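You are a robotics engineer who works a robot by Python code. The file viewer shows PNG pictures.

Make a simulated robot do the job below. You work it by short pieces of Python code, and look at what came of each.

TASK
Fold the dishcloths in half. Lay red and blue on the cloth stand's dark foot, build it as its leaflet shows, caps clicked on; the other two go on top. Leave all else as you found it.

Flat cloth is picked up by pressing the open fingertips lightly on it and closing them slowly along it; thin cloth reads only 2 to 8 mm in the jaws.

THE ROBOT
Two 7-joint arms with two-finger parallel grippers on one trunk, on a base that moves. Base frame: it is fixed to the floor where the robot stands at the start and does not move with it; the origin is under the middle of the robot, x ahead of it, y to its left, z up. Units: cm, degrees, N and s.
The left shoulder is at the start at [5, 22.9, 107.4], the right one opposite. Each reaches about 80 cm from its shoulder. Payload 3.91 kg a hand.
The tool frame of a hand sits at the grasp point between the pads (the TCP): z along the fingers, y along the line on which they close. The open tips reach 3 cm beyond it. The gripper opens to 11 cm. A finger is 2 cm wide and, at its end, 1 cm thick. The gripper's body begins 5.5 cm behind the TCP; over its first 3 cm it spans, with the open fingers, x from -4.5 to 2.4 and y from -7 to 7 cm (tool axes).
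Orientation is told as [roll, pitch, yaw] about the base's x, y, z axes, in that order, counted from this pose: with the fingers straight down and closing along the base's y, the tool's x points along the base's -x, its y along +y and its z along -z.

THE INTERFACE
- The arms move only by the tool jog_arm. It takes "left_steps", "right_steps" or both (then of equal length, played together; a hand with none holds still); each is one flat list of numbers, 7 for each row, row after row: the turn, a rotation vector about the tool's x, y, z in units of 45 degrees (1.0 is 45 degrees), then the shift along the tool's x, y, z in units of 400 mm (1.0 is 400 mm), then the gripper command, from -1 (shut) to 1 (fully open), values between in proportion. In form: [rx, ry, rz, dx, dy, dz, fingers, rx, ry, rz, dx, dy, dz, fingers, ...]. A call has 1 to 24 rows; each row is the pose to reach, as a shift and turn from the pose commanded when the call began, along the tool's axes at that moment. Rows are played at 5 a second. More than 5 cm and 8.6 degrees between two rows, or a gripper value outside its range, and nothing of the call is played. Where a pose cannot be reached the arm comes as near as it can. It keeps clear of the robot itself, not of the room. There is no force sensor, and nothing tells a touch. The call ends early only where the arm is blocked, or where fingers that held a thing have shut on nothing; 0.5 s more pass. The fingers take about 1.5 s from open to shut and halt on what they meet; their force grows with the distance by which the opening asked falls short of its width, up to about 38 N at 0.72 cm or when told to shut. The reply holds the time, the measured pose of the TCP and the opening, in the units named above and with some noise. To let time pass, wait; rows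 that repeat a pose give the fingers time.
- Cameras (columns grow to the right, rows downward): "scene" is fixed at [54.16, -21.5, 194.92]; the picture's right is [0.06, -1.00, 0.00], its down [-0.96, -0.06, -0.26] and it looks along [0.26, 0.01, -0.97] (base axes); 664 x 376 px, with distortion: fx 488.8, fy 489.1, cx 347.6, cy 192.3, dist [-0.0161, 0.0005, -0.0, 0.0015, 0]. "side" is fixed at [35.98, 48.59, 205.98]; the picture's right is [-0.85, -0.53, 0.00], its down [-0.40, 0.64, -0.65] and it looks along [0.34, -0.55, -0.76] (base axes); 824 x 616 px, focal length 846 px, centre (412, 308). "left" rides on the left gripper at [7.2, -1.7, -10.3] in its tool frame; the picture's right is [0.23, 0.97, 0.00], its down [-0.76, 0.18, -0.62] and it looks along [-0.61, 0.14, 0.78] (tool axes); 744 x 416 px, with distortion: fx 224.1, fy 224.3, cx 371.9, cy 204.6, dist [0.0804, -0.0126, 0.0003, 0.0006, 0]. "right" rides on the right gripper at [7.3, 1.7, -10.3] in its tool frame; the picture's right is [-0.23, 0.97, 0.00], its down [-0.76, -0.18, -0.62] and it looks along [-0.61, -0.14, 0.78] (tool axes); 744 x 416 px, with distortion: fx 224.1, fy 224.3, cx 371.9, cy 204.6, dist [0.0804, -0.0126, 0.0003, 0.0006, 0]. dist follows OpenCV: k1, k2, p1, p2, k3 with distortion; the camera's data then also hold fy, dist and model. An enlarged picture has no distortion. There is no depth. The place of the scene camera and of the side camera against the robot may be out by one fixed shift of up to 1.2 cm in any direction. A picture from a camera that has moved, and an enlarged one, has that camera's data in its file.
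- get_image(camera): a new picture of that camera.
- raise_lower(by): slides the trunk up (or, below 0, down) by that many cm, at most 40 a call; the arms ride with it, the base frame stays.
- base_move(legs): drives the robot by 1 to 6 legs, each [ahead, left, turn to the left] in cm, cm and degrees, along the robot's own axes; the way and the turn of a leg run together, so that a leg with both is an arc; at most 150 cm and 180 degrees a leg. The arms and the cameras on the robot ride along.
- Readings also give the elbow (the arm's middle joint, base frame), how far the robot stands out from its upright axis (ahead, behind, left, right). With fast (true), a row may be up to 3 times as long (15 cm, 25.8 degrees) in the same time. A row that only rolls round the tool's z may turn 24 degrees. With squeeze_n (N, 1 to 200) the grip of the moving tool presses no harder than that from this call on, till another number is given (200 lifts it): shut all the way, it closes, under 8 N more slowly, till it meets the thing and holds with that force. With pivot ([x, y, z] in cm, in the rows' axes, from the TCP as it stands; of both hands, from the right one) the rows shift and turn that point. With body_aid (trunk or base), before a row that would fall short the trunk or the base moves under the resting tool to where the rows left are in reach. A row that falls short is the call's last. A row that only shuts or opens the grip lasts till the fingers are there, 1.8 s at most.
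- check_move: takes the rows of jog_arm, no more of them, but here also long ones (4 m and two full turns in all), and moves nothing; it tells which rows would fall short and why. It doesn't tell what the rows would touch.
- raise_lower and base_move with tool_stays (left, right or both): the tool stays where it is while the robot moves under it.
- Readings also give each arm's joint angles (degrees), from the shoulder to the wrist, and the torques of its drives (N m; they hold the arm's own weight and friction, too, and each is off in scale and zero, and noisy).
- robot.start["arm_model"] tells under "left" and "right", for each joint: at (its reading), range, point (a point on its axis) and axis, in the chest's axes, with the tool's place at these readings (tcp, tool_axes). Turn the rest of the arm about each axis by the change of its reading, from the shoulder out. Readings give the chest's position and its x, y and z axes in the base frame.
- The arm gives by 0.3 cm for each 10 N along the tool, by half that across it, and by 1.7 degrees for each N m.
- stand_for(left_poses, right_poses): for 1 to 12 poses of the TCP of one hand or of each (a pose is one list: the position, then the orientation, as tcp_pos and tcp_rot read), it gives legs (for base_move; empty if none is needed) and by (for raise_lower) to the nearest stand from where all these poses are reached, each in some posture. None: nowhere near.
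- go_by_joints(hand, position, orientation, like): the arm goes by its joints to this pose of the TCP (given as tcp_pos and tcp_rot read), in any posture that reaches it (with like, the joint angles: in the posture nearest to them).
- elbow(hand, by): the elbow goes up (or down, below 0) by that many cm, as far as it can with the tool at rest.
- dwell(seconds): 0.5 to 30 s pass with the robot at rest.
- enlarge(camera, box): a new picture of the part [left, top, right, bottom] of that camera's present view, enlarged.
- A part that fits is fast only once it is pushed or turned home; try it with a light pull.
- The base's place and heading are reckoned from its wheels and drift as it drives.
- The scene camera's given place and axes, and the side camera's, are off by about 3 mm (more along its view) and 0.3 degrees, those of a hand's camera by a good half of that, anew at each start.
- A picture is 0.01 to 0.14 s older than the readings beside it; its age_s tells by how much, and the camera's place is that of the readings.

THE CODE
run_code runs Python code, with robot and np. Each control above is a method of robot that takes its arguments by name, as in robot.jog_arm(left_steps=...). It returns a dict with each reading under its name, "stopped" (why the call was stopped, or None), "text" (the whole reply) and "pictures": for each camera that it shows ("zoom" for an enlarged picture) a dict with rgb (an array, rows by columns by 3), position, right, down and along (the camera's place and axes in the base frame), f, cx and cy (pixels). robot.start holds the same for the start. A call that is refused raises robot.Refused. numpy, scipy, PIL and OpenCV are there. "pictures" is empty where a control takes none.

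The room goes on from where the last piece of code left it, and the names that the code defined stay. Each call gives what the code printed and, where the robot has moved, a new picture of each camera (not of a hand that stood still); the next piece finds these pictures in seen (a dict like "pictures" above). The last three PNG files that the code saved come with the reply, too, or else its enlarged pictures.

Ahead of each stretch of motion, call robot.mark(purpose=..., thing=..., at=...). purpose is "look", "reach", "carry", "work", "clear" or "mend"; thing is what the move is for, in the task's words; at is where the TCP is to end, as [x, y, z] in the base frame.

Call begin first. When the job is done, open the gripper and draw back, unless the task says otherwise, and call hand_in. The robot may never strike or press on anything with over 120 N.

Request:
begin()

```text
The code runs in /workdir/runs/start0.
time: 0.0
left_tcp_pos: [47.15, 9.9, 103.56]
left_tcp_rot: [0.2, 0.2, 0.4]
left_gripper_width: 10.99
left_joint angles: [111.3, 26.8, -92.2, 87.7, -71.1, 98.4, -117.6]
left_joint torques: [10.09, -0.74, 4.12, -1.49, 0.17, 0.17, 0.04]
left_elbow: [31.61, 35.1, 117.69]
right_tcp_pos: [35.8, -20.98, 105.26]
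right_tcp_rot: [0.2, -0.4, 0.2]
right_gripper_width: 10.99
right_joint angles: [97.2, 51.2, -64.0, 117.5, -70.3, 115.0, -108.5]
right_joint torques: [10.24, -2.12, 6.02, -0.35, 0.12, -0.02, -0.13]
right_elbow: [25.49, -45.99, 110.81]
trunk travel left (down, up): [-29.4, 20.9]
robot x, y, heading: [0.01, 0.29, 0.0]
stands out: [52.0, 30.0, 41.0, 53.0]
chest position: [-0.0, -0.01, 107.37]
chest axes: [[1.0, 0.0, 0.0], [0.0, 1.0, 0.0], [0.0, 0.0, 1.0]]
at 0 s; pictures: scene, right, left, side
```

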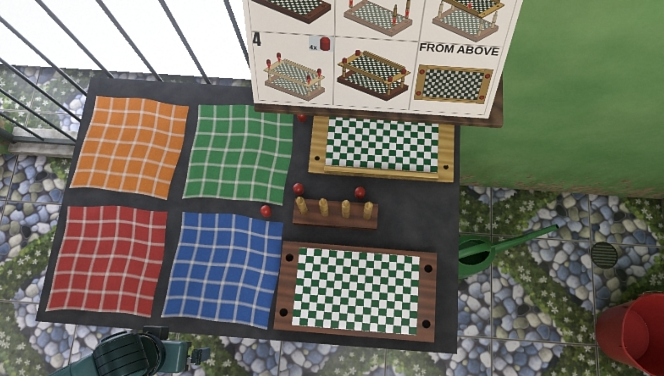

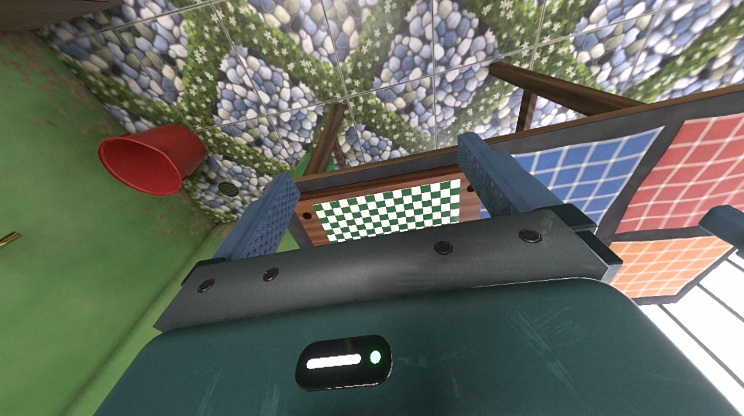

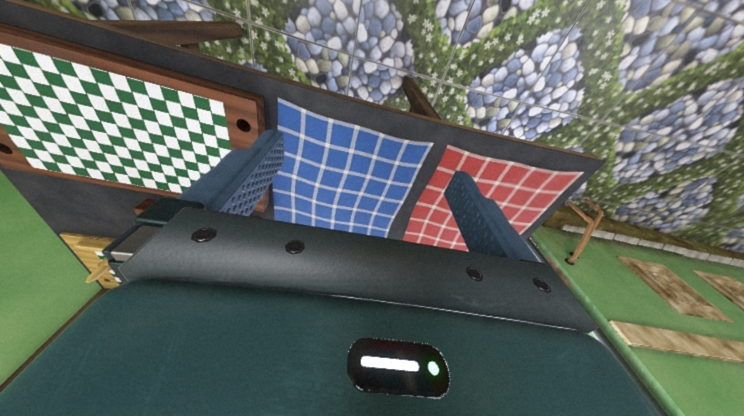

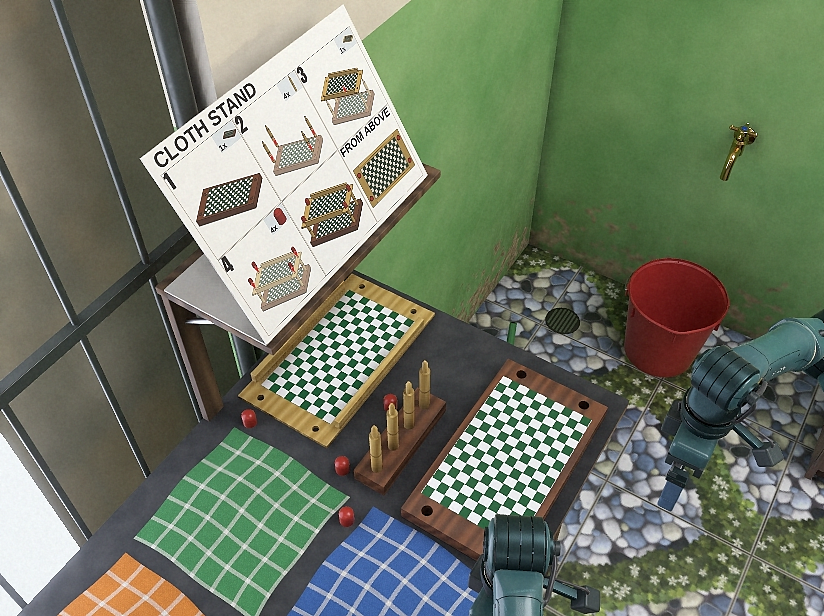

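```python
from PIL import Image
import json
print(robot.start.keys())
print(json.dumps(robot.start['arm_model'])[:3000])
def save(p,name):
    Image.fromarray(np.asarray(p['rgb']).astype(np.uint8)).save(name)
z=robot.enlarge(camera='side',box=[130,0,450,350]); save(z['pictures']['zoom'],'a.png')
print({k:v for k,v in z['pictures']['zoom'].items() if k!='rgb'}, z['pictures']['zoom']['rgb'].shape)
z=robot.enlarge(camera='scene',box=[240,0,520,120]); save(z['pictures']['zoom'],'b.png')
z=robot.enlarge(camera='side',box=[220,260,620,560]); save(z['pictures']['zoom'],'c.png')
```

```text
dict_keys(['stopped', 'text', 'time', 'left_tcp_pos', 'left_tcp_rot', 'left_gripper_width', 'left_joint angles', 'left_joint torques', 'left_elbow', 'right_tcp_pos', 'right_tcp_rot', 'right_gripper_width', 'right_joint angles', 'right_joint torques', 'right_elbow', 'trunk travel left (down, up)', 'robot x, y, heading', 'stands out', 'chest position', 'chest axes', 'pictures', 'arm_model'])
{"left": {"at": [111.32, 26.77, -92.15, 87.73, -71.06, 98.43, -117.61], "range": [[-66.0, 170.0], [-23.0, 147.0], [-147.0, 147.0], [2.0, 144.0], [-164.0, 164.0], [-115.0, 115.0], [-172.0, 172.0]], "point": [[5.0, 16.46, 0.0], [5.0, 22.9, 0.0], [12.73, 27.09, 3.02], [31.65, 35.08, 10.32], [37.75, 27.66, 12.32], [47.24, 9.84, 15.21], [47.22, 9.86, 9.71]], "axis": [[0.0, -1.0, 0.0], [-0.3636, 0.0, 0.9315], [-0.8317, -0.4504, -0.3247], [0.3476, 0.0335, -0.937], [-0.4656, 0.8736, -0.1415], [0.8826, 0.4701, -0.0021], [0.0043, -0.0035, 1.0]], "slides": [false, false, false, false, false, false, false], "tcp": [47.16, 9.91, -3.79], "tool_axes": [[-1.0, -0.0075, 0.0043], [-0.0075, 1.0, 0.0035], [-0.0043, 0.0035, -1.0]]}, "right": {"at": [97.15, 51.25, -64.0, 117.52, -70.28, 115.02, -108.52], "range": [[-66.0, 170.0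], [-23.0, 147.0], [-147.0, 147.0], [2.0, 144.0], [-164.0, 164.0], [-115.0, 115.0], [-172.0, 172.0]], "point": [[5.0, -16.46, 0.0], [5.0, -22.9, 0.0], [10.78, -30.15, 0.72], [25.53, -45.95, 3.46], [29.93, -38.57, 8.18], [35.67, -21.04, 16.9], [35.71, -21.02, 11.4]], "axis": [[0.0, -1.0, 0.0], [0.1245, 0.0, -0.9922], [0.6211, -0.7799, 0.078], [-0.4512, -0.2744, 0.8492], [0.2814, 0.8593, 0.4272], [-0.9495, 0.3137, -0.0057], [0.0069, 0.0027, -1.0]], "slides": [false, false, false, false, false, false, false], "tcp": [35.8, -20.98, -2.1], "tool_axes": [[-1.0, -0.0041, -0.0069], [-0.0041, 1.0, 0.0027], [0.0069, 0.0027, -1.0]]}}
{'position': array([ 35.98,  48.59, 205.98]), 'right': array([-0.8503, -0.5263,  0.    ]), 'down': array([-0.3991,  0.6447, -0.6521]), 'along': array([ 0.3432, -0.5544, -0.7582]), 'f': 1489.4, 'cx': 626.7, 'cy': 542.1, 'age_s': 0.097} (616, 824, 3)
at 0 s; pictures: a.png, b.png, c.png
```

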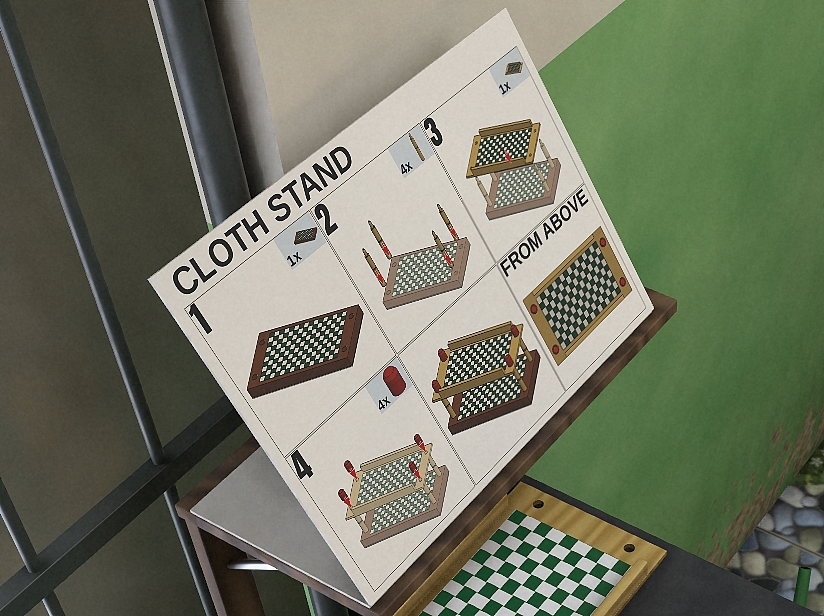

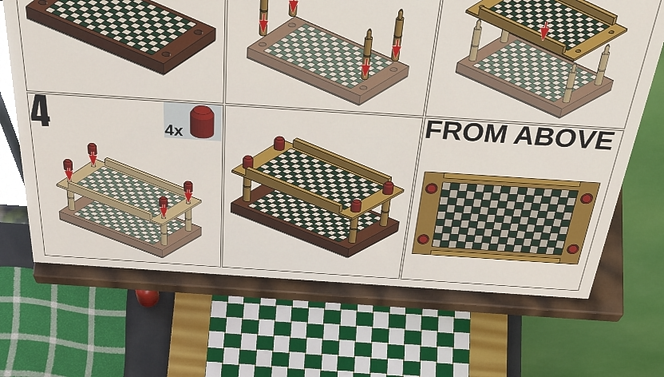

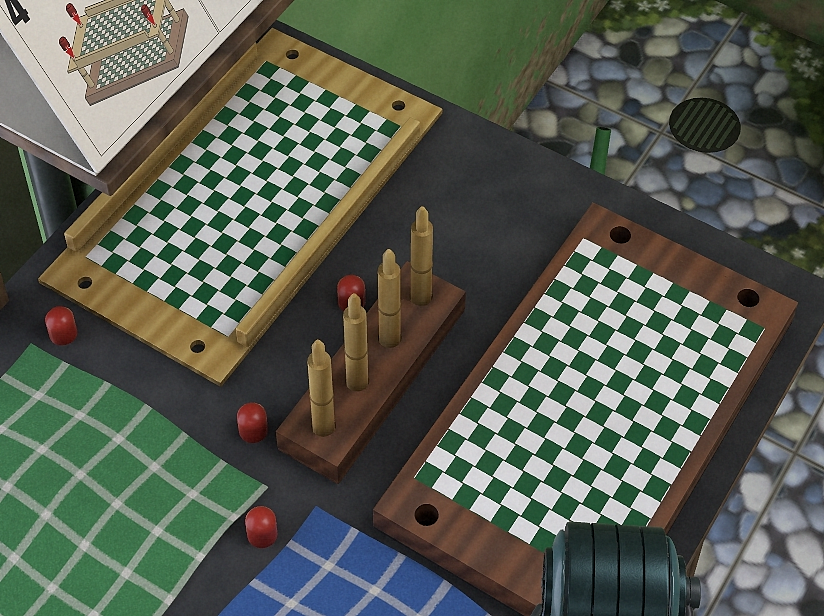

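```python
Z={}
def zoom(cam,box,name):
    z=robot.enlarge(camera=cam,box=box)['pictures']['zoom']; save(z,name+'.png'); Z[name]=z
    return z
zoom('side',[240,70,350,190],'a');zoom('side',[300,20,410,140],'b');zoom('side',[235,170,385,330],'c')
```

```text
at 0 s; pictures: a.png, b.png, c.png
```

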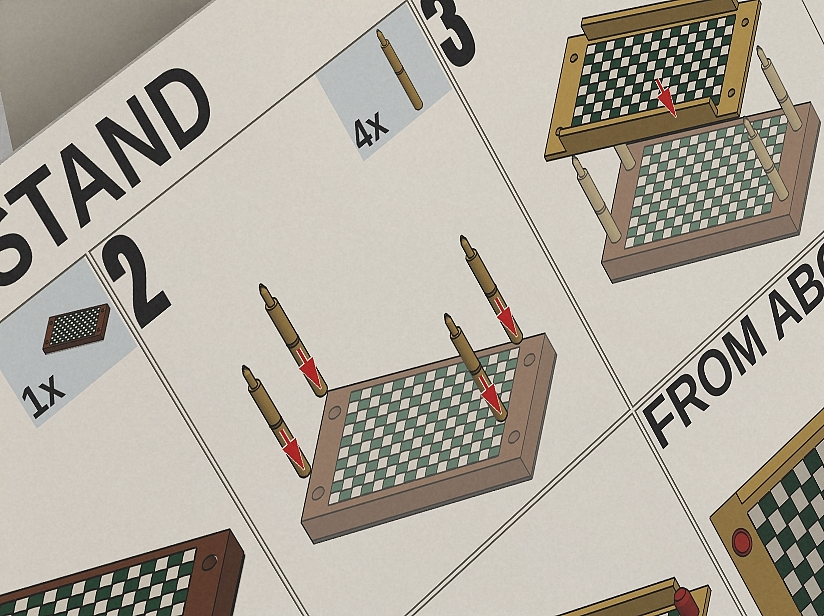

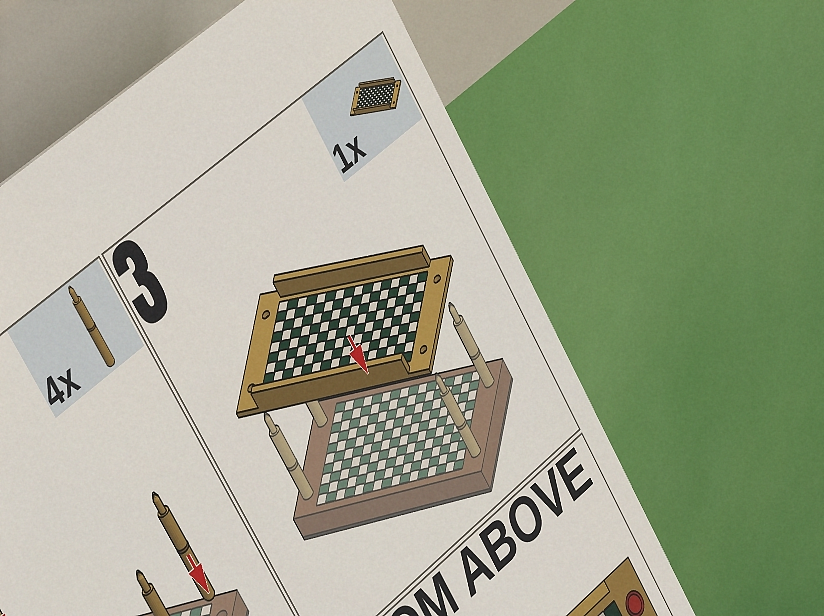

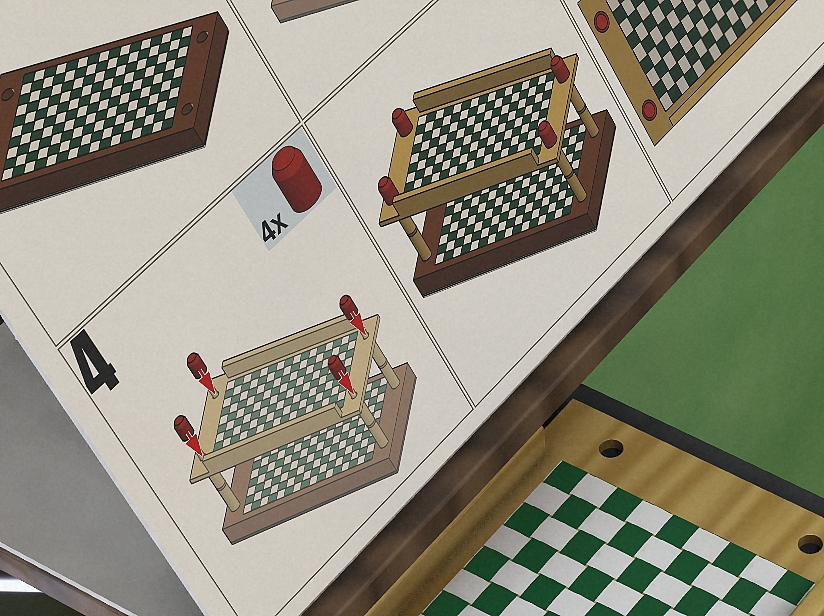

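```python
zoom('side',[320,350,480,500],'s_posts');zoom('scene',[250,165,400,250],'c_posts');zoom('scene',[280,95,470,200],'c_shelf')
```

```text
at 0 s; pictures: s_posts.png, c_posts.png, c_shelf.png
```

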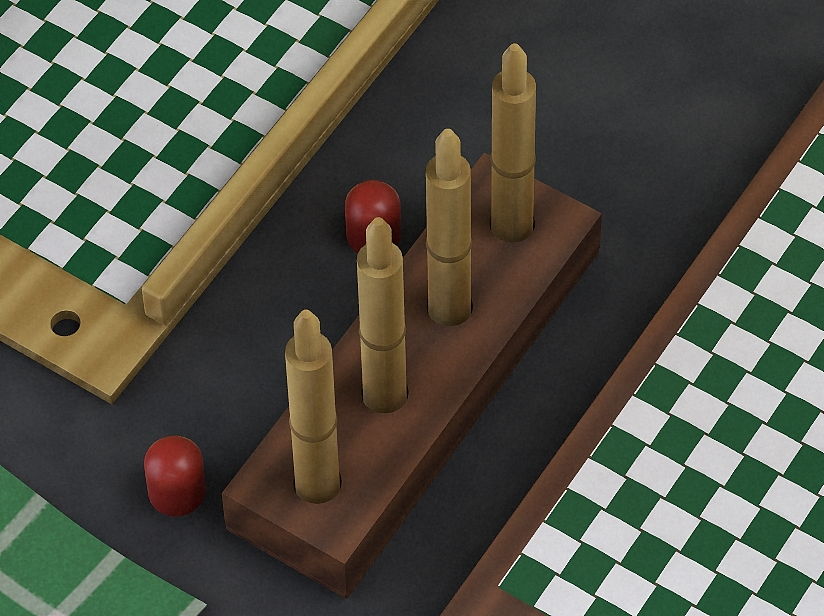

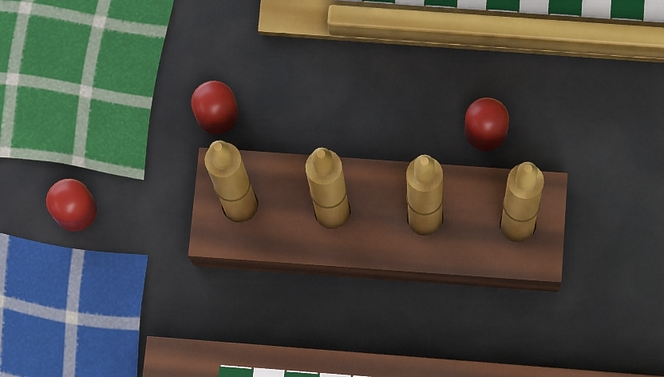

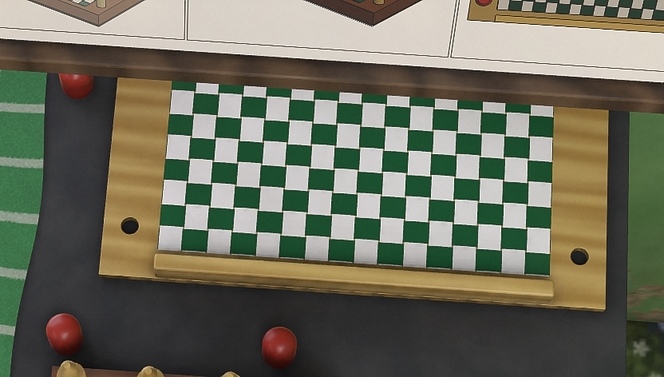

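```python
zoom('scene',[260,230,460,350],'c_foot');zoom('side',[390,345,620,565],'s_foot');zoom('side',[225,265,445,455],'s_shelf')
```

```text
at 0 s; pictures: c_foot.png, s_foot.png, s_shelf.png
```

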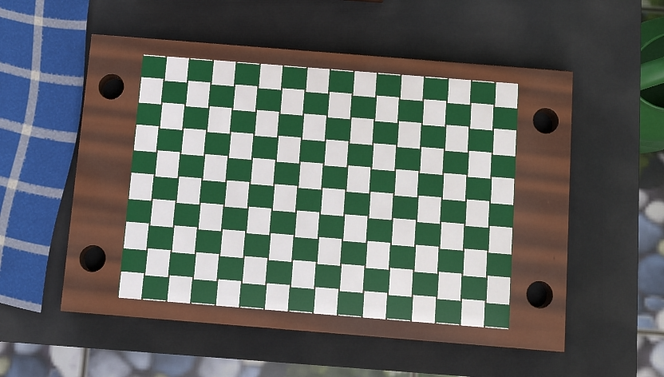

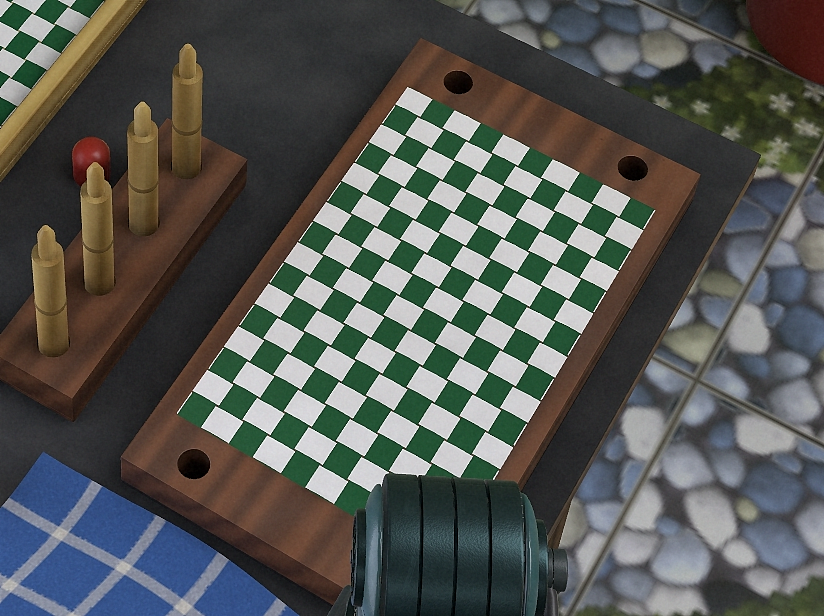

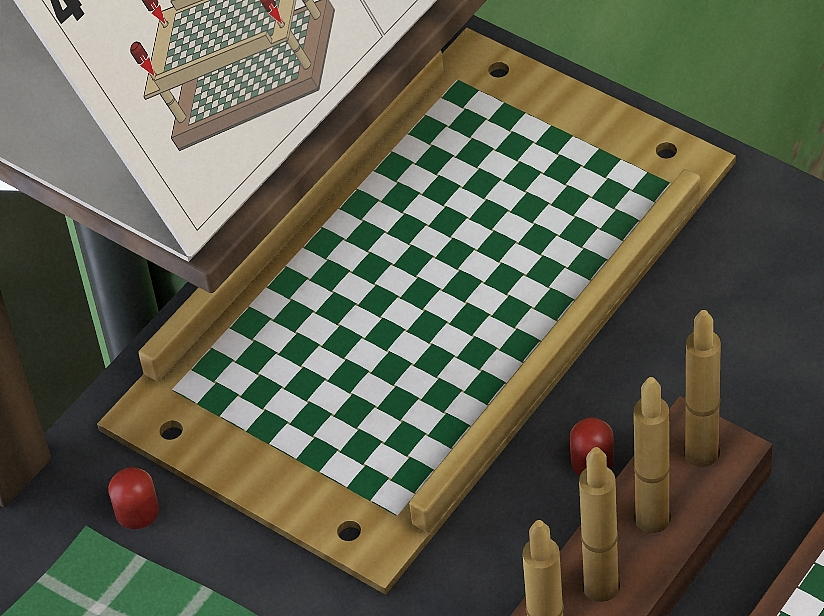

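```python
zoom('scene',[30,195,300,340],'c_near');zoom('scene',[55,80,325,225],'c_far');zoom('side',[40,390,490,616],'s_cl')
for n in ['s_posts','c_posts','c_shelf','c_foot','s_foot','s_shelf','c_near','c_far','s_cl']: print(n,{k:v for k,v in Z[n].items() if k!='rgb'})
```

```text
s_posts {'position': array([ 35.98,  48.59, 205.98]), 'right': array([-0.8503, -0.5263,  0.    ]), 'down': array([-0.3991,  0.6447, -0.6521]), 'along': array([ 0.3432, -0.5544, -0.7582]), 'f': 3475.2, 'cx': 461.3, 'cy': -172.5, 'age_s': 0.097}
c_posts {'position': array([ 54.16, -21.5 , 194.92]), 'right': array([ 0.0573, -0.9984,  0.    ]), 'down': array([-0.9645, -0.0554, -0.2582]), 'along': array([ 0.2577,  0.0148, -0.9661]), 'f': 2162.5, 'cx': 432.3, 'cy': 120.9, 'age_s': 0.086}
c_shelf {'position': array([ 54.16, -21.5 , 194.92]), 'right': array([ 0.0573, -0.9984,  0.    ]), 'down': array([-0.9645, -0.0554, -0.2582]), 'along': array([ 0.2577,  0.0148, -0.9661]), 'f': 1707.1, 'cx': 236.4, 'cy': 344.8, 'age_s': 0.086}
c_foot {'position': array([ 54.16, -21.5 , 194.92]), 'right': array([ 0.0573, -0.9984,  0.    ]), 'down': array([-0.9645, -0.0554, -0.2582]), 'along': array([ 0.2577,  0.0148, -0.9661]), 'f': 1529.4, 'cx': 293.4, 'cy': -118.0, 'age_s': 0.086}
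s_foot {'position': array([ 35.98,  48.59, 205.98]), 'right': array([-0.8503, -0.5263,  0.    ]), 'down': array([-0.3991,  0.6447, -0.6521]), 'along': array([ 0.3432, -0.5544, -0.7582]), 'f': 2369.4, 'cx': 151.6, 'cy': -103.6, 'age_s': 0.097}
s_shelf {'position': array([ 35.98,  48.59, 205.98]), 'right': array([-0.8503, -0.5263,  0.    ]), 'down': array([-0.3991,  0.6447, -0.6521]), 'along': array([ 0.3432, -0.5544, -0.7582]), 'f': 2743.5, 'cx': 661.6, 'cy': 139.4, 'age_s': 0.097}
c_near {'position': array([ 54.16, -21.5 , 194.92]), 'right': array([ 0.0573, -0.9984,  0.    ]), 'down': array([-0.9645, -0.0554, -0.2582]), 'along': array([ 0.2577,  0.0148, -0.9661]), 'f': 1185.9, 'cx': 779.4, 'cy': 4.0, 'age_s': 0.086}
c_far {'position': array([ 54.16, -21.5 , 194.92]), 'right': array([ 0.0573, -0.9984,  0.    ]), 'down': array([-0.9645, -0.0554, -0.2582]), 'along': array([ 0.2577,  0.0148, -0.9661]), 'f': 1189.5, 'cx': 718.8, 'cy': 285.9, 'age_s': 0.086}
s_cl {'position': array([ 35.98,  48.59, 205.98]), 'right': array([-0.8503, -0.5263,  0.    ]), 'down': array([-0.3991,  0.6447, -0.6521]), 'along': array([ 0.3432, -0.5544, -0.7582]), 'f': 1549.5, 'cx': 681.2, 'cy': 52.0, 'age_s': 0.097}
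at 0 s; pictures: c_near.png, c_far.png, s_cl.png
```

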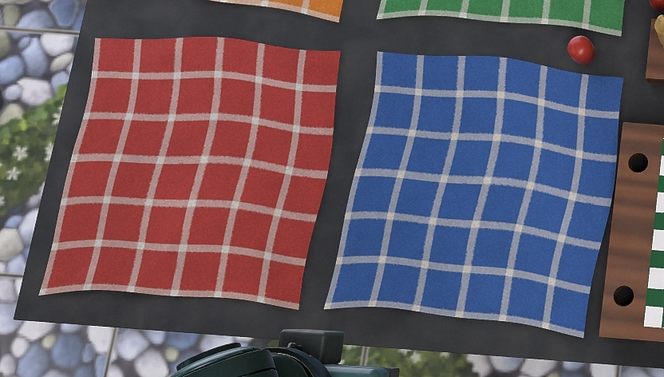

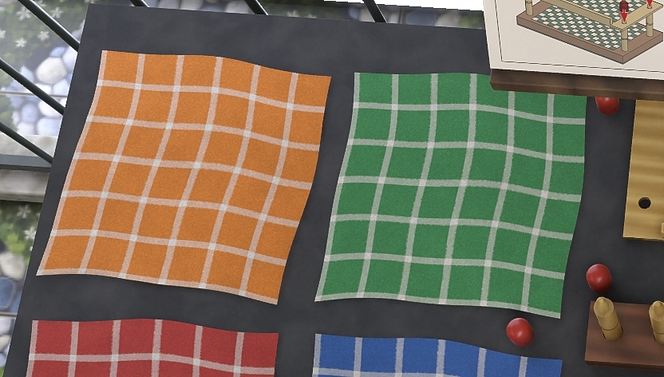

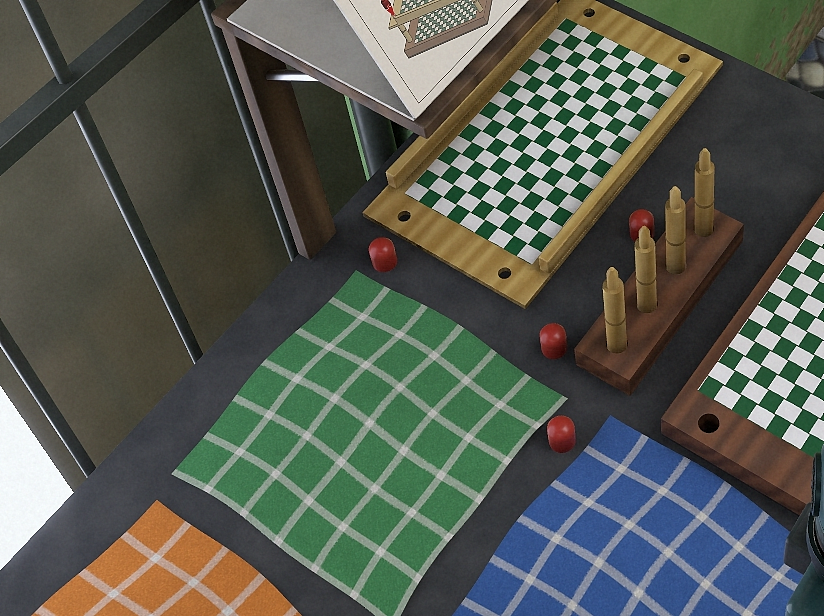

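```python
import cv2
np.set_printoptions(precision=2,suppress=True,linewidth=150)
def ray(p,uv):
    u,v=uv
    if p.get('dist') is not None:
        K=np.array([[p['f'],0,p['cx']],[0,p.get('fy',p['f']),p['cy']],[0,0,1.]])
        x,y=cv2.undistortPoints(np.array([[[u,v]]],float),K,np.array(p['dist'],float),None,None,None)[0,0] if False else cv2.undistortPointsIter(np.array([[[u,v]]],float),K,np.array(p['dist'],float),None,None,(3,100,1e-9))[0,0]
    else:
        x=(u-p['cx'])/p['f'];y=(v-p['cy'])/p['f']
    d=np.array(p['along'])+x*np.array(p['right'])+y*np.array(p['down'])
    return np.array(p['position'],float),d/np.linalg.norm(d)
def proj(p,X):
    X=np.atleast_2d(np.array(X,float))-np.array(p['position'])
    c=np.stack([X@np.array(p['right']),X@np.array(p['down']),X@np.array(p['along'])],1)
    if p.get('dist') is not None:
        K=np.array([[p['f'],0,p['cx']],[0,p.get('fy',p['f']),p['cy']],[0,0,1.]])
        return cv2.projectPoints(c,np.zeros(3),np.zeros(3),K,np.array(p['dist'],float))[0][:,0].squeeze()
    return np.stack([c[:,0]/c[:,2]*p['f']+p['cx'],c[:,1]/c[:,2]*p['f']+p['cy']],1).squeeze()
def onz(p,uv,z):
    o,d=ray(p,uv); return o+d*(z-o[2])/d[2]
def tri(*obs):
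    A=np.zeros((3,3));b=np.zeros(3);rs=[]
    for p,uv in obs:
        if isinstance(p,str): p=Z[p]
        o,d=ray(p,uv);M=np.eye(3)-np.outer(d,d);A+=M;b+=M@o;rs.append((o,M))
    X=np.linalg.solve(A,b)
    return X,[round(float(np.linalg.norm(M@(X-o))),2) for o,M in rs]
T={
'foot hole FL':[('c_foot',(111,86)),('s_foot',(193.5,464))],
'foot hole FR':[('c_foot',(545,121)),('s_foot',(458,82))],
'foot hole NR':[('c_foot',(539,294.5)),('s_foot',(632.5,167.5))],
'foot c FL':[('c_foot',(91,34)),('s_foot',(121,458))],
'foot c FR':[('c_foot',(573,72)),('s_foot',(421,39))],
'foot c NR':[('c_foot',(564,352)),('s_foot',(700,175))],
'mat FL':[('c_foot',(143,55)),('s_foot',(177,413))],
'mat FR':[('c_foot',(518,83)),('s_foot',(408,87))],
'mat NR':[('c_foot',(509,328)),('s_foot',(656,210))],
'shelf hole NL':[('c_shelf',(130,225.5)),('s_shelf',(349,531))],
'shelf hole NR':[('c_shelf',(579.5,256.5)),('s_shelf',(666.5,150))],
'shelf c NL':[('c_shelf',(99,274)),('s_shelf',(386,587))],
'shelf c NR':[('c_shelf',(606,309)),('s_shelf',(736,156))],
'rail NL top':[('c_shelf',(155,254)),('s_shelf',(412,503))],
'post1':[('c_posts',(219,143)),('s_posts',(305,311))],
'post2':[('c_posts',(322,150)),('s_posts',(378,219))],
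'post3':[('c_posts',(425,157)),('s_posts',(447,130))],
'post4':[('c_posts',(527,164)),('s_posts',(515,44))],
'rack NL':[('c_posts',(189,256)),('s_posts',(346,564))],
'rack NR':[('c_posts',(561,282)),('s_posts',(601,213))],
'rack FL':[('c_posts',(200,148)),('s_posts',(222,492))],
'capA':[('c_posts',(214,107)),('s_posts',(175,475))],
'capB':[('c_posts',(487,123)),('s_posts',(373,218))],
'capC':[('c_posts',(71,205)),('s_cl',(561,434))],
'capD':[('c_far',(608,101)),('s_cl',(383,254))],
'green NR':[('c_far',(560,318)),('s_cl',(568,398))],
'green FL':[('c_far',(355,73)),('s_cl',(172,474))],
'blue FR':[('c_near',(624,78)),('s_cl',(611,416))],
'orange FR':[('c_far',(332,76)),('s_cl',(158,500))],
'ledge corner top':[('c_far',(491,69)),('s_cl',(425,122))],
'leaflet corner':[('c_far',(490,66)),('s_cl',(415,118))],
}
for k,v in T.items(): print(k,*tri(*v))
print(seen['left'].keys()) if 'seen' in globals() else None
```

```text
foot hole FL [67.86 -7.18 81.31] [0.18, 0.18]
foot hole FR [ 67.16 -39.34  81.54] [0.12, 0.12]
foot hole NR [ 54.77 -39.09  81.63] [0.14, 0.14]
foot c FL [71.65 -5.34 81.24] [0.19, 0.19]
foot c FR [ 70.93 -41.42  81.22] [0.14, 0.14]
foot c NR [ 50.94 -40.95  81.41] [0.12, 0.12]
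mat FL [70.29 -9.38 81.51] [0.16, 0.16]
mat FR [ 69.8  -37.32  81.47] [0.17, 0.17]
mat NR [ 52.29 -37.03  81.47] [0.19, 0.19]
shelf hole NL [ 93.45 -11.61  78.63] [0.14, 0.14]
shelf hole NR [ 92.94 -43.81  78.84] [0.1, 0.1]
shelf c NL [89.61 -9.69 78.83] [0.16, 0.16]
shelf c NR [ 89.17 -45.74  78.68] [0.12, 0.12]
rail NL top [ 90.6  -13.72  80.98] [0.19, 0.19]
post1 [79.3  -9.76 93.65] [0.18, 0.18]
post2 [ 79.21 -14.76  93.67] [0.2, 0.2]
post3 [ 79.15 -19.74  93.72] [0.19, 0.19]
post4 [ 79.   -24.66  93.94] [0.21, 0.21]
rack NL [76.14 -7.2  81.01] [0.17, 0.17]
rack NR [ 75.89 -27.15  81.15] [0.12, 0.12]
rack FL [82.16 -7.27 81.05] [0.13, 0.13]
capA [84.91 -7.65 79.4 ] [0.16, 0.16]
capB [ 84.89 -22.79  79.31] [0.16, 0.16]
capC [78.96 -0.28 79.3 ] [0.14, 0.14]
capD [104.45  -6.95  79.1 ] [0.03, 0.03]
green NR [80.85 -3.96 78.25] [0.17, 0.17]
green FL [106.49  20.43  77.93] [0.16, 0.16]
blue FR [76.6  -4.62 78.01] [0.18, 0.18]
orange FR [105.96  22.85  77.82] [0.24, 0.24]
ledge corner top [ 90.85  -2.6  114.06] [0.45, 0.45]
leaflet corner [ 91.37  -2.44 114.12] [0.17, 0.17]
dict_keys(['position', 'right', 'down', 'along', 'f', 'cx', 'cy', 'fy', 'dist', 'model', 'age_s', 'rgb'])
at 0 s; pictures: none, as the robot has not moved
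```

```python
S0=dict(robot.start['pictures'])
zt=78.0
for n,pic,pts in [('red','c_near',[(39,295),(299,310),(341,51),(95,38)]),('blue','c_near',[(324,308),(584,338),(624,78),(378,52)]),('orange','c_far',[(36,274),(277,305),(332,76),(102,50)]),('green','c_far',[(315,301),(560,318),(586,97),(355,73)])]:
    print(n,[onz(Z[pic],p,zt)[:2] for p in pts])
print('table',[onz(S0['scene'],p,zt)[:2] for p in [(36,320),(457,353),(91,77),(460,127)]])
for c in ['left','right']:
    print(c,[onz(S0[c],p,0)[:2] for p in [(0,0),(186,0),(372,0),(558,0),(743,0)]])
print('right legs',[onz(S0['right'],p,0)[:2] for p in [(340,104),(492,68),(525,95)]])
print('left legs',[onz(S0['left'],p,0)[:2] for p in [(240,30),(407,78)]])
zoom('right',[280,20,680,200],'a');zoom('left',[60,0,460,160],'b');zoom('side',[624,300,824,520],'c')
```

```text
red [array([52.49, 49.43]), array([52.53, 24.35]), array([77.91, 24.21]), array([77.82, 49.29])]
blue [array([52.85, 21.99]), array([51.53, -3.08]), array([76.78, -4.58]), array([78.02, 20.46])]
orange [array([82.61, 49.91]), array([80.78, 24.86]), array([106.14,  22.86]), array([107.74,  47.96])]
green [array([81.42, 21.08]), array([81.08, -3.89]), array([105.28,  -4.43]), array([106.63,  20.45])]
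table [array([50.37, 51.26]), array([ 48.94, -46.76]), array([113.13,  50.38]), array([104.32, -47.53])]
left [array([  69.17, -118.05]), array([ 52.17, -57.03]), array([34.95,  7.41]), array([20.73, 72.8 ]), array([  7.89, 135.1 ])]
right [array([  -0.93, -147.33]), array([ 11.22, -84.23]), array([ 24.71, -17.97]), array([41.34, 47.79]), array([ 57.83, 110.15])]
right legs [array([ 55.59, -40.73]), array([57.31, 27.77]), array([72.18, 43.49])]
left legs [array([ 55.8 , -40.01]), array([54.8 , 28.12])]
at 0 s; pictures: a.png, b.png, c.png
```

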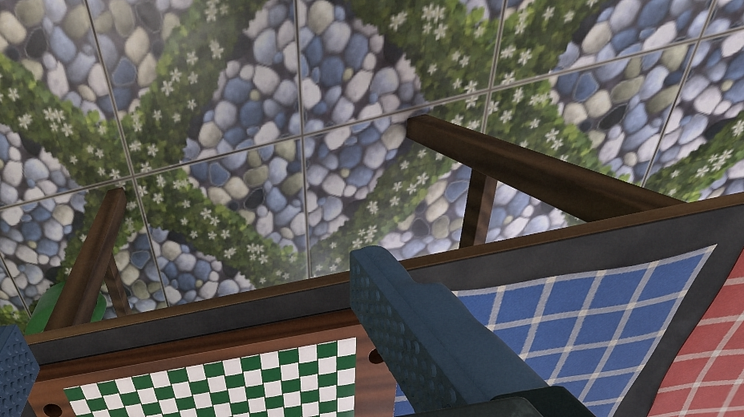

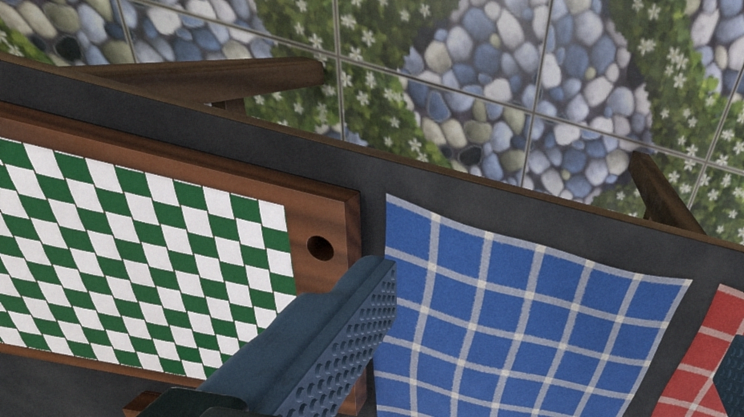

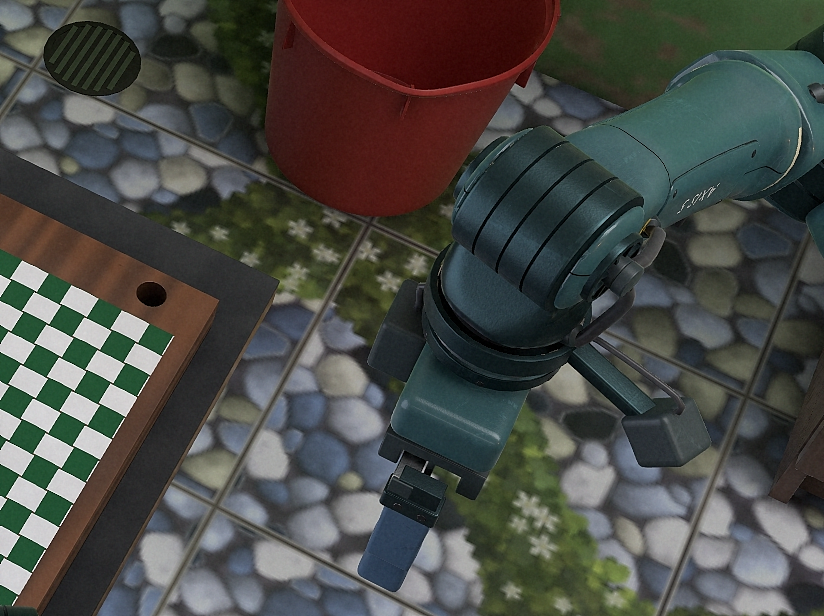

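```python
from scipy.spatial.transform import Rotation as Rot, Slerp
from scipy.optimize import least_squares
AM=robot.start['arm_model']
R0=np.array([[-1,0,0],[0,1,0],[0,0,-1.]])
def rpy2R(r): return Rot.from_euler('xyz',r,degrees=True).as_matrix()@R0
def R2rpy(R): return Rot.from_matrix(R@R0.T).as_euler('xyz',degrees=True)
def fk(h,q,full=False):
    m=AM[h];R=np.eye(3);t=np.zeros(3);pts=[]
    for i in range(7):
        a=np.array(m['axis'][i]);a=a/np.linalg.norm(a);p=np.array(m['point'][i])
        pts.append(R@p+t)
        Ri=Rot.from_rotvec(a*np.radians(q[i]-m['at'][i])).as_matrix()
        t=R@(p-Ri@p)+t;R=R@Ri
    P=R@np.array(m['tcp'])+t;RR=R@np.array(m['tool_axes']).T
    return (P,RR,np.array(pts)) if full else (P,RR)
def ik(h,P,R,q0,w=0.002):
    rg=np.array(AM[h]['range']);q0=np.clip(np.array(q0,float),rg[:,0]+1.1,rg[:,1]-1.1)
    def f(q):
        p,r=fk(h,q)
        return np.r_[p-P,20*Rot.from_matrix(r@R.T).as_rotvec(),w*(q-q0)]
    s=least_squares(f,q0,bounds=(rg[:,0]+1,rg[:,1]-1))
    return s.x,np.linalg.norm(s.fun[:6])
for h in ['left','right']:
    P,R,pts=fk(h,AM[h]['at'],True);print(P,R2rpy(R),np.linalg.norm(pts[3]-pts[1]),np.linalg.norm(pts[5]-pts[3]),np.linalg.norm(P-pts[5]))
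    print('zero',fk(h,[0,0,0,0,0,0,0],True))
print(robot.stand_for(left_poses=[[94,18.5,81,0,0,90]],right_poses=[[94,-2,81,0,0,-90]]))
print(robot.stand_for(left_poses=[[94,46.5,81,0,0,90]],right_poses=[[94,26,81,0,0,-90]]))
print(robot.stand_for(left_poses=[[65,47.5,81,0,0,90]],right_poses=[[65,26,81,0,0,-90]]))
print(robot.stand_for(right_poses=[[105,-7,82,0,0,0]]))
```

```text
[47.16  9.91 -3.79] [0.2  0.25 0.43] 31.065693296625458 30.066888764885537 19.00029736609404
zero (array([  5. ,  22.9, -80. ]), array([[-1.,  0., -0.],
       [ 0.,  1., -0.],
       [ 0., -0., -1.]]), array([[  5.  ,  16.46,   0.  ],
       [  5.  ,  22.9 ,   0.  ],
       [  5.  ,  22.9 ,  -9.3 ],
       [  7.01,  22.9 , -31.  ],
       [  5.01,  22.9 , -40.61],
       [  5.  ,  22.9 , -61.  ],
       [  5.  ,  22.9 , -66.5 ]]))
[ 35.8  -20.98  -2.1 ] [ 0.15 -0.4   0.23] 31.06050546916454 30.065949178431072 19.000539466025696
zero (array([  4.98, -22.9 , -80.  ]), array([[-1.,  0.,  0.],
       [ 0.,  1., -0.],
       [-0., -0., -1.]]), array([[  5.  , -16.46,   0.  ],
       [  5.  , -22.9 ,   0.  ],
       [  5.  , -22.9 ,  -9.3 ],
       [  6.99, -22.9 , -31.  ],
       [  4.99, -22.9 , -40.59],
       [  4.98, -22.9 , -61.  ],
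       [  4.98, -22.9 , -66.5 ]]))
{'stopped': None, 'text': 'legs: None\nby: None', 'legs': None, 'by': None, 'pictures': {}}
{'stopped': None, 'text': 'legs: [[60.0, 67.5, 0.0], [0.0, 0.0, -15.0]]\nby: -20.0', 'legs': [[60.0, 67.5, 0.0], [0.0, 0.0, -15.0]], 'by': -20.0, 'pictures': {}}
{'stopped': None, 'text': 'legs: [[22.5, 30.0, 0.0]]\nby: 0.0', 'legs': [[22.5, 30.0, 0.0]], 'by': 0.0, 'pictures': {}}
{'stopped': None, 'text': 'legs: [[30.0, -7.5, 0.0], [0.0, 0.0, 90.0]]\nby: 0.0', 'legs': [[30.0, -7.5, 0.0], [0.0, 0.0, 90.0]], 'by': 0.0, 'pictures': {}}
at 0 s; pictures: scene, side
```

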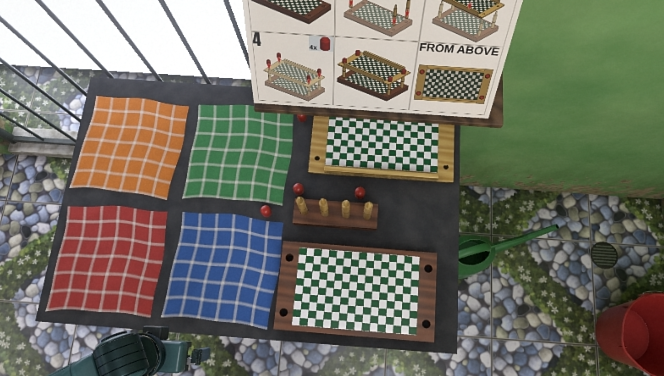

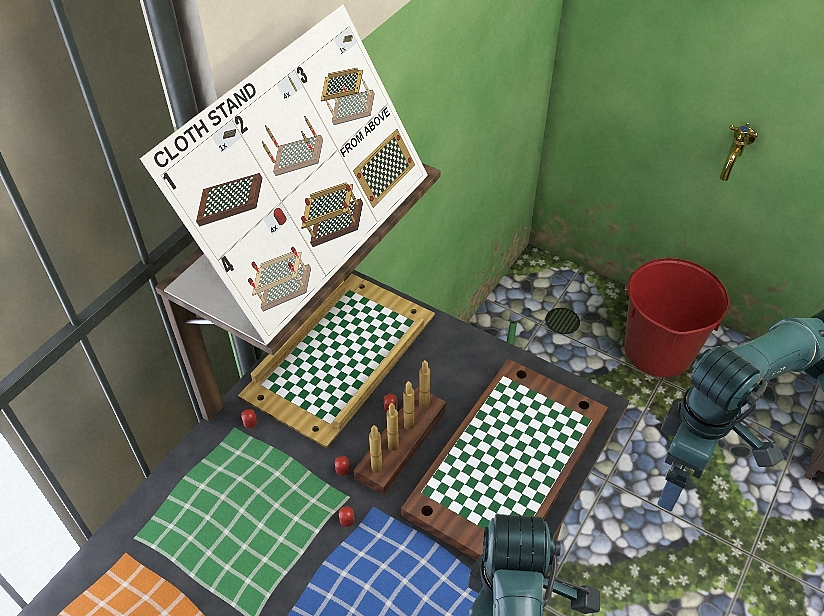

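```python
def sf(L=None,R=None):
    kw={}
    if L: kw['left_poses']=L
    if R: kw['right_poses']=R
    r=robot.stand_for(**kw); return r['legs'],r['by']
for x in [65,70,75,80,83,86,90]:
    print(x,'green',sf([[x,18.5,81,0,0,90]],[[x,-2,81,0,0,-90]]),'| orange',sf([[x,46.5,81,0,0,90]],[[x,26,81,0,0,-90]]),'| shelf',sf([[x,-17,81,0,0,90]],[[x,-38,81,0,0,-90]]))
for t in [20,30,45,60]:
    print('capD',t,sf(None,[[104.5,-7,81,0,-t,0]]),sf([[104.5,-7,81,0,-t,0]]))
```

```text
65 green ([[15.0, 7.5, 0.0]], 0.0) | orange ([[22.5, 30.0, 0.0]], 0.0) | shelf ([[15.0, -22.5, 0.0]], 0.0)
70 green ([[22.5, 0.0, 0.0]], 0.0) | orange ([[22.5, 30.0, 0.0]], 0.0) | shelf ([[30.0, -7.5, 0.0]], 0.0)
75 green ([[30.0, 0.0, 0.0]], 0.0) | orange ([[22.5, 37.5, 0.0]], -10.0) | shelf ([[30.0, -15.0, 0.0]], 0.0)
80 green ([[30.0, 0.0, 0.0]], 0.0) | orange ([[37.5, 60.0, 0.0], [0.0, 0.0, -15.0]], 0.0) | shelf ([[30.0, -15.0, 0.0]], 0.0)
83 green ([[30.0, 0.0, 0.0]], 0.0) | orange ([[37.5, 60.0, 0.0], [0.0, 0.0, -15.0]], 0.0) | shelf ([[30.0, -15.0, 0.0]], 0.0)
86 green ([[30.0, 0.0, 0.0]], -10.0) | orange ([[52.5, 67.5, 0.0], [0.0, 0.0, -15.0]], -20.0) | shelf ([[30.0, -15.0, 0.0]], -10.0)
90 green (None, None) | orange ([[60.0, 75.0, 0.0], [0.0, 0.0, -30.0]], 0.0) | shelf (None, None)
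capD 20 ([[30.0, 0.0, 0.0], [0.0, 0.0, 60.0]], -20.0) ([[30.0, -7.5, 0.0], [0.0, 0.0, -60.0]], -20.0)
capD 30 ([[30.0, 0.0, 0.0], [0.0, 0.0, 30.0]], -10.0) ([[30.0, -15.0, 0.0], [0.0, 0.0, -30.0]], -10.0)
capD 45 ([[30.0, 0.0, 0.0], [0.0, 0.0, 30.0]], 0.0) ([[30.0, -15.0, 0.0], [0.0, 0.0, -30.0]], 0.0)
capD 60 ([[30.0, 0.0, 0.0], [0.0, 0.0, 30.0]], 0.0) ([[30.0, -7.5, 0.0], [0.0, 0.0, -30.0]], 0.0)
at 0 s; pictures: scene, side
```

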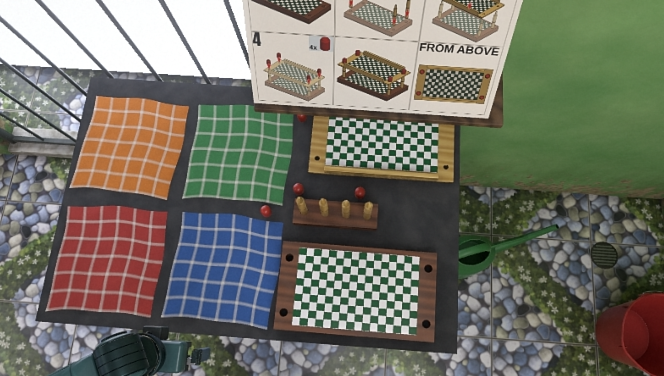

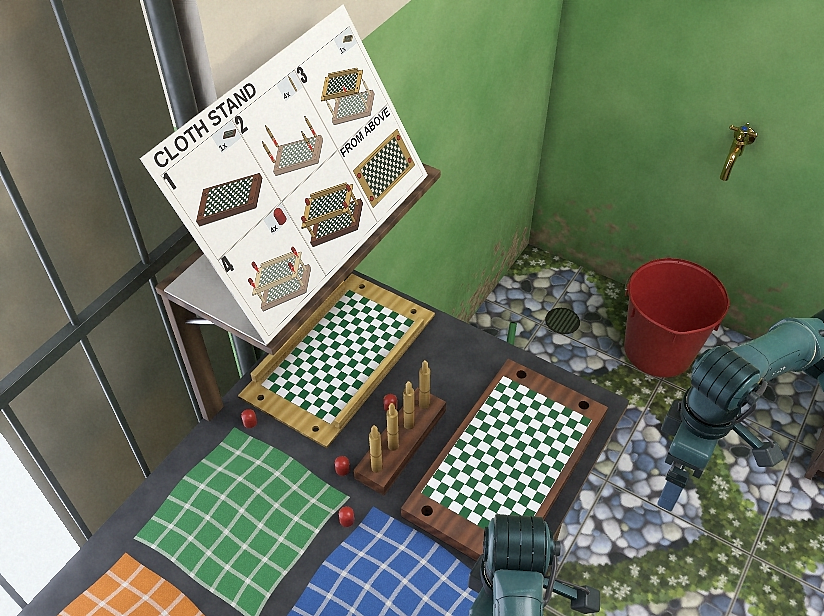

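```python
def camR(p): return np.array([p['right'],p['down'],p['along']],float)
def orth(R):
    u,s,v=np.linalg.svd(R);return u@v
def gray(p): return cv2.cvtColor(np.asarray(p['rgb']).astype(np.uint8),cv2.COLOR_RGB2GRAY)
# chequer model, centred; X ahead, Y left
GX,GY=np.meshgrid((np.arange(9)-4)*1.75,(np.arange(15)-7)*1.75,indexing='ij')
CH=np.stack([GX.ravel(),GY.ravel(),0*GX.ravel()],1)
def place(pts,pose):
    x,y,z,a=pose; return pts@Rot.from_euler('z',a,degrees=True).as_matrix().T+[x,y,z]
def corners(p,W,win=5,maxd=6):
    g=gray(p);uv=proj(p,W);H,Wd=g.shape
    ok=(uv[:,0]>8)&(uv[:,0]<Wd-8)&(uv[:,1]>8)&(uv[:,1]<H-8)
    out=uv.copy()
    c=cv2.cornerSubPix(g,uv[ok].astype(np.float32).reshape(-1,1,2),(win,win),(-1,-1),(3,60,1e-3)).reshape(-1,2)
    out[ok]=c
    # keep true saddle points only
    rgb=np.asarray(p['rgb']).astype(float)
    from scipy.ndimage import map_coordinates as mc
    vals=[]
    for d in [(.5,.5),(-.5,-.5),(.5,-.5),(-.5,.5)]:
        q=proj(p,W+[d[0],d[1],0])-uv+out
        vals.append(mc(rgb[:,:,0],[q[:,1],q[:,0]],order=1,mode='nearest'))
    a,b,c_,d=vals
    sad=(np.minimum(a,b)-np.maximum(c_,d)>60)|(np.minimum(c_,d)-np.maximum(a,b)>60)
    ok&=sad&(np.linalg.norm(out-uv,axis=1)<maxd)&(np.linalg.norm(out-uv,axis=1)>1e-4)
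    return out,ok
def draw(p,uv,name,col=(255,0,255),r=2):
    im=np.ascontiguousarray(np.asarray(p['rgb']).astype(np.uint8)).copy()
    for u,v in np.atleast_2d(uv): cv2.circle(im,(int(round(u*16)),int(round(v*16))),r*16,col,1,cv2.LINE_AA,4)
    Image.fromarray(im).save(name)
foot0=[61.05,-23.2,81.48,-1.0]
W=place(CH,foot0)
for n in ['c_foot','s_foot']:
    uv,ok=corners(Z[n],W,7,9);print(n,ok.sum(),(uv-proj(Z[n],W))[ok].mean(0))
zoom('right',[300,160,480,260],'r_foot');zoom('left',[0,30,260,200],'l_foot')
draw(Z['r_foot'],proj(Z['r_foot'],W),'r_foot.png');draw(Z['l_foot'],proj(Z['l_foot'],W),'l_foot.png')
for i in range(4):
    r=robot.get_image(camera='left');print({k:v for k,v in r.items() if k in('time','left_tcp_pos','left_tcp_rot','left_joint torques','left_joint angles')})
print(r.keys())
```

```text
c_foot 135 [-0.75 -6.  ]
s_foot 129 [-1.72 -1.48]
{}
{}
{}
{}
dict_keys(['stopped', 'text', 'taken', 'pictures'])
at 0 s; pictures: r_foot.png, l_foot.png
```

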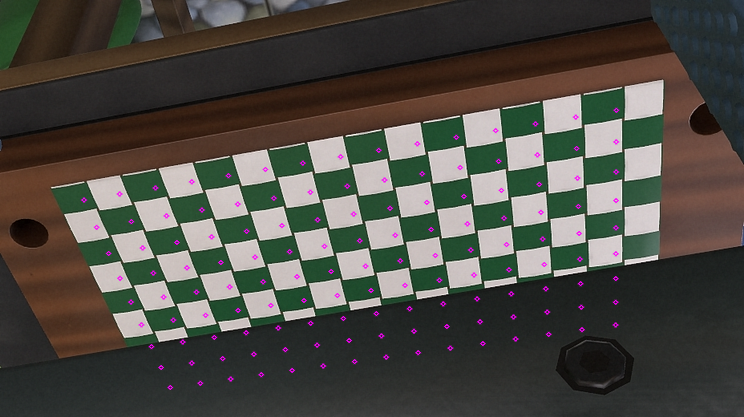

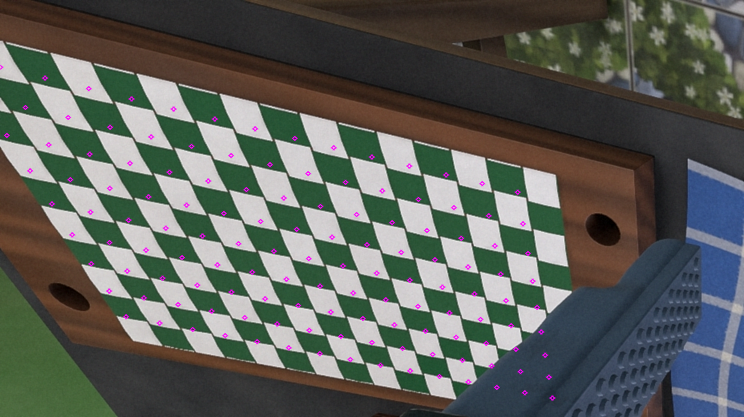

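```python
def pnp(p,M,uv):
    K=np.array([[p['f'],0,p['cx']],[0,p.get('fy',p['f']),p['cy']],[0,0,1.]])
    D=np.array(p['dist'],float) if p.get('dist') is not None else np.zeros(5)
    ok,rv,tv=cv2.solvePnP(M.astype(float),uv.astype(float),K,D,flags=cv2.SOLVEPNP_IPPE)
    rv,tv=cv2.solvePnPRefineLM(M.astype(float),uv.astype(float),K,D,rv,tv)
    e=cv2.projectPoints(M.astype(float),rv,tv,K,D)[0][:,0]-uv
    Rc=orth(camR(p)).T
    return Rc@cv2.Rodrigues(rv)[0],Rc@tv.ravel()+np.array(p['position']),np.linalg.norm(e,axis=1)
def fitmat(p,R,t,win=5,maxd=6,it=3):
    for i in range(it):
        uv,ok=corners(p,CH@R.T+t,win,maxd)
        R,t,e=pnp(p,CH[ok],uv[ok])
        idx=np.where(ok)[0][e<max(0.5,2.5*np.median(e))]
        R,t,e=pnp(p,CH[idx],uv[idx])
    return R,t,len(idx),e.mean()
def eul(R): return Rot.from_matrix(R).as_euler('xyz',degrees=True)
def seed(p,pairs):
    M=np.array([[a,b,0] for (a,b),_ in pairs]);uv=np.array([q for _,q in pairs],float)
    def f(x): return (proj(p,place(M,x))-uv).ravel()
    s=least_squares(f,foot0);return Rot.from_euler('z',s.x[3],degrees=True).as_matrix(),s.x[:3]
FP={}
Rz=Rot.from_euler('z',-1,degrees=True).as_matrix()
FP['c_foot']=fitmat(Z['c_foot'],Rz,np.array(foot0[:3])+[.3,0,0],7,9)
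FP['s_foot']=fitmat(Z['s_foot'],Rz,np.array(foot0[:3]),7,9)
FP['r_foot']=fitmat(Z['r_foot'],*seed(Z['r_foot'],[((-8.75,14),(664,80)),((-8.75,-14),(51,187)),((-6.2,-16.1),(29,233))]),7,9)
FP['l_foot']=fitmat(Z['l_foot'],*seed(Z['l_foot'],[((-8.75,14),(555,175)),((8.75,-14),(133,341)),((-6.2,16.1),(603,229))]),6,8)
for k,(R,t,n,e) in FP.items(): print(k,t,eul(R),n,round(e,2))
```

```text
c_foot [ 61.46 -23.12  81.59] [ 0.09 -0.09 -1.19] 135 0.12
s_foot [ 61.13 -23.07  81.76] [-0.04  0.23 -1.05] 128 0.1
r_foot [ 61.84 -22.83  81.33] [ 0.02 -0.41 -0.69] 80 0.11
l_foot [ 61.67 -23.01  80.88] [ 0.2   0.14 -0.52] 119 0.31
at 0 s; pictures: none, as the robot has not moved
```

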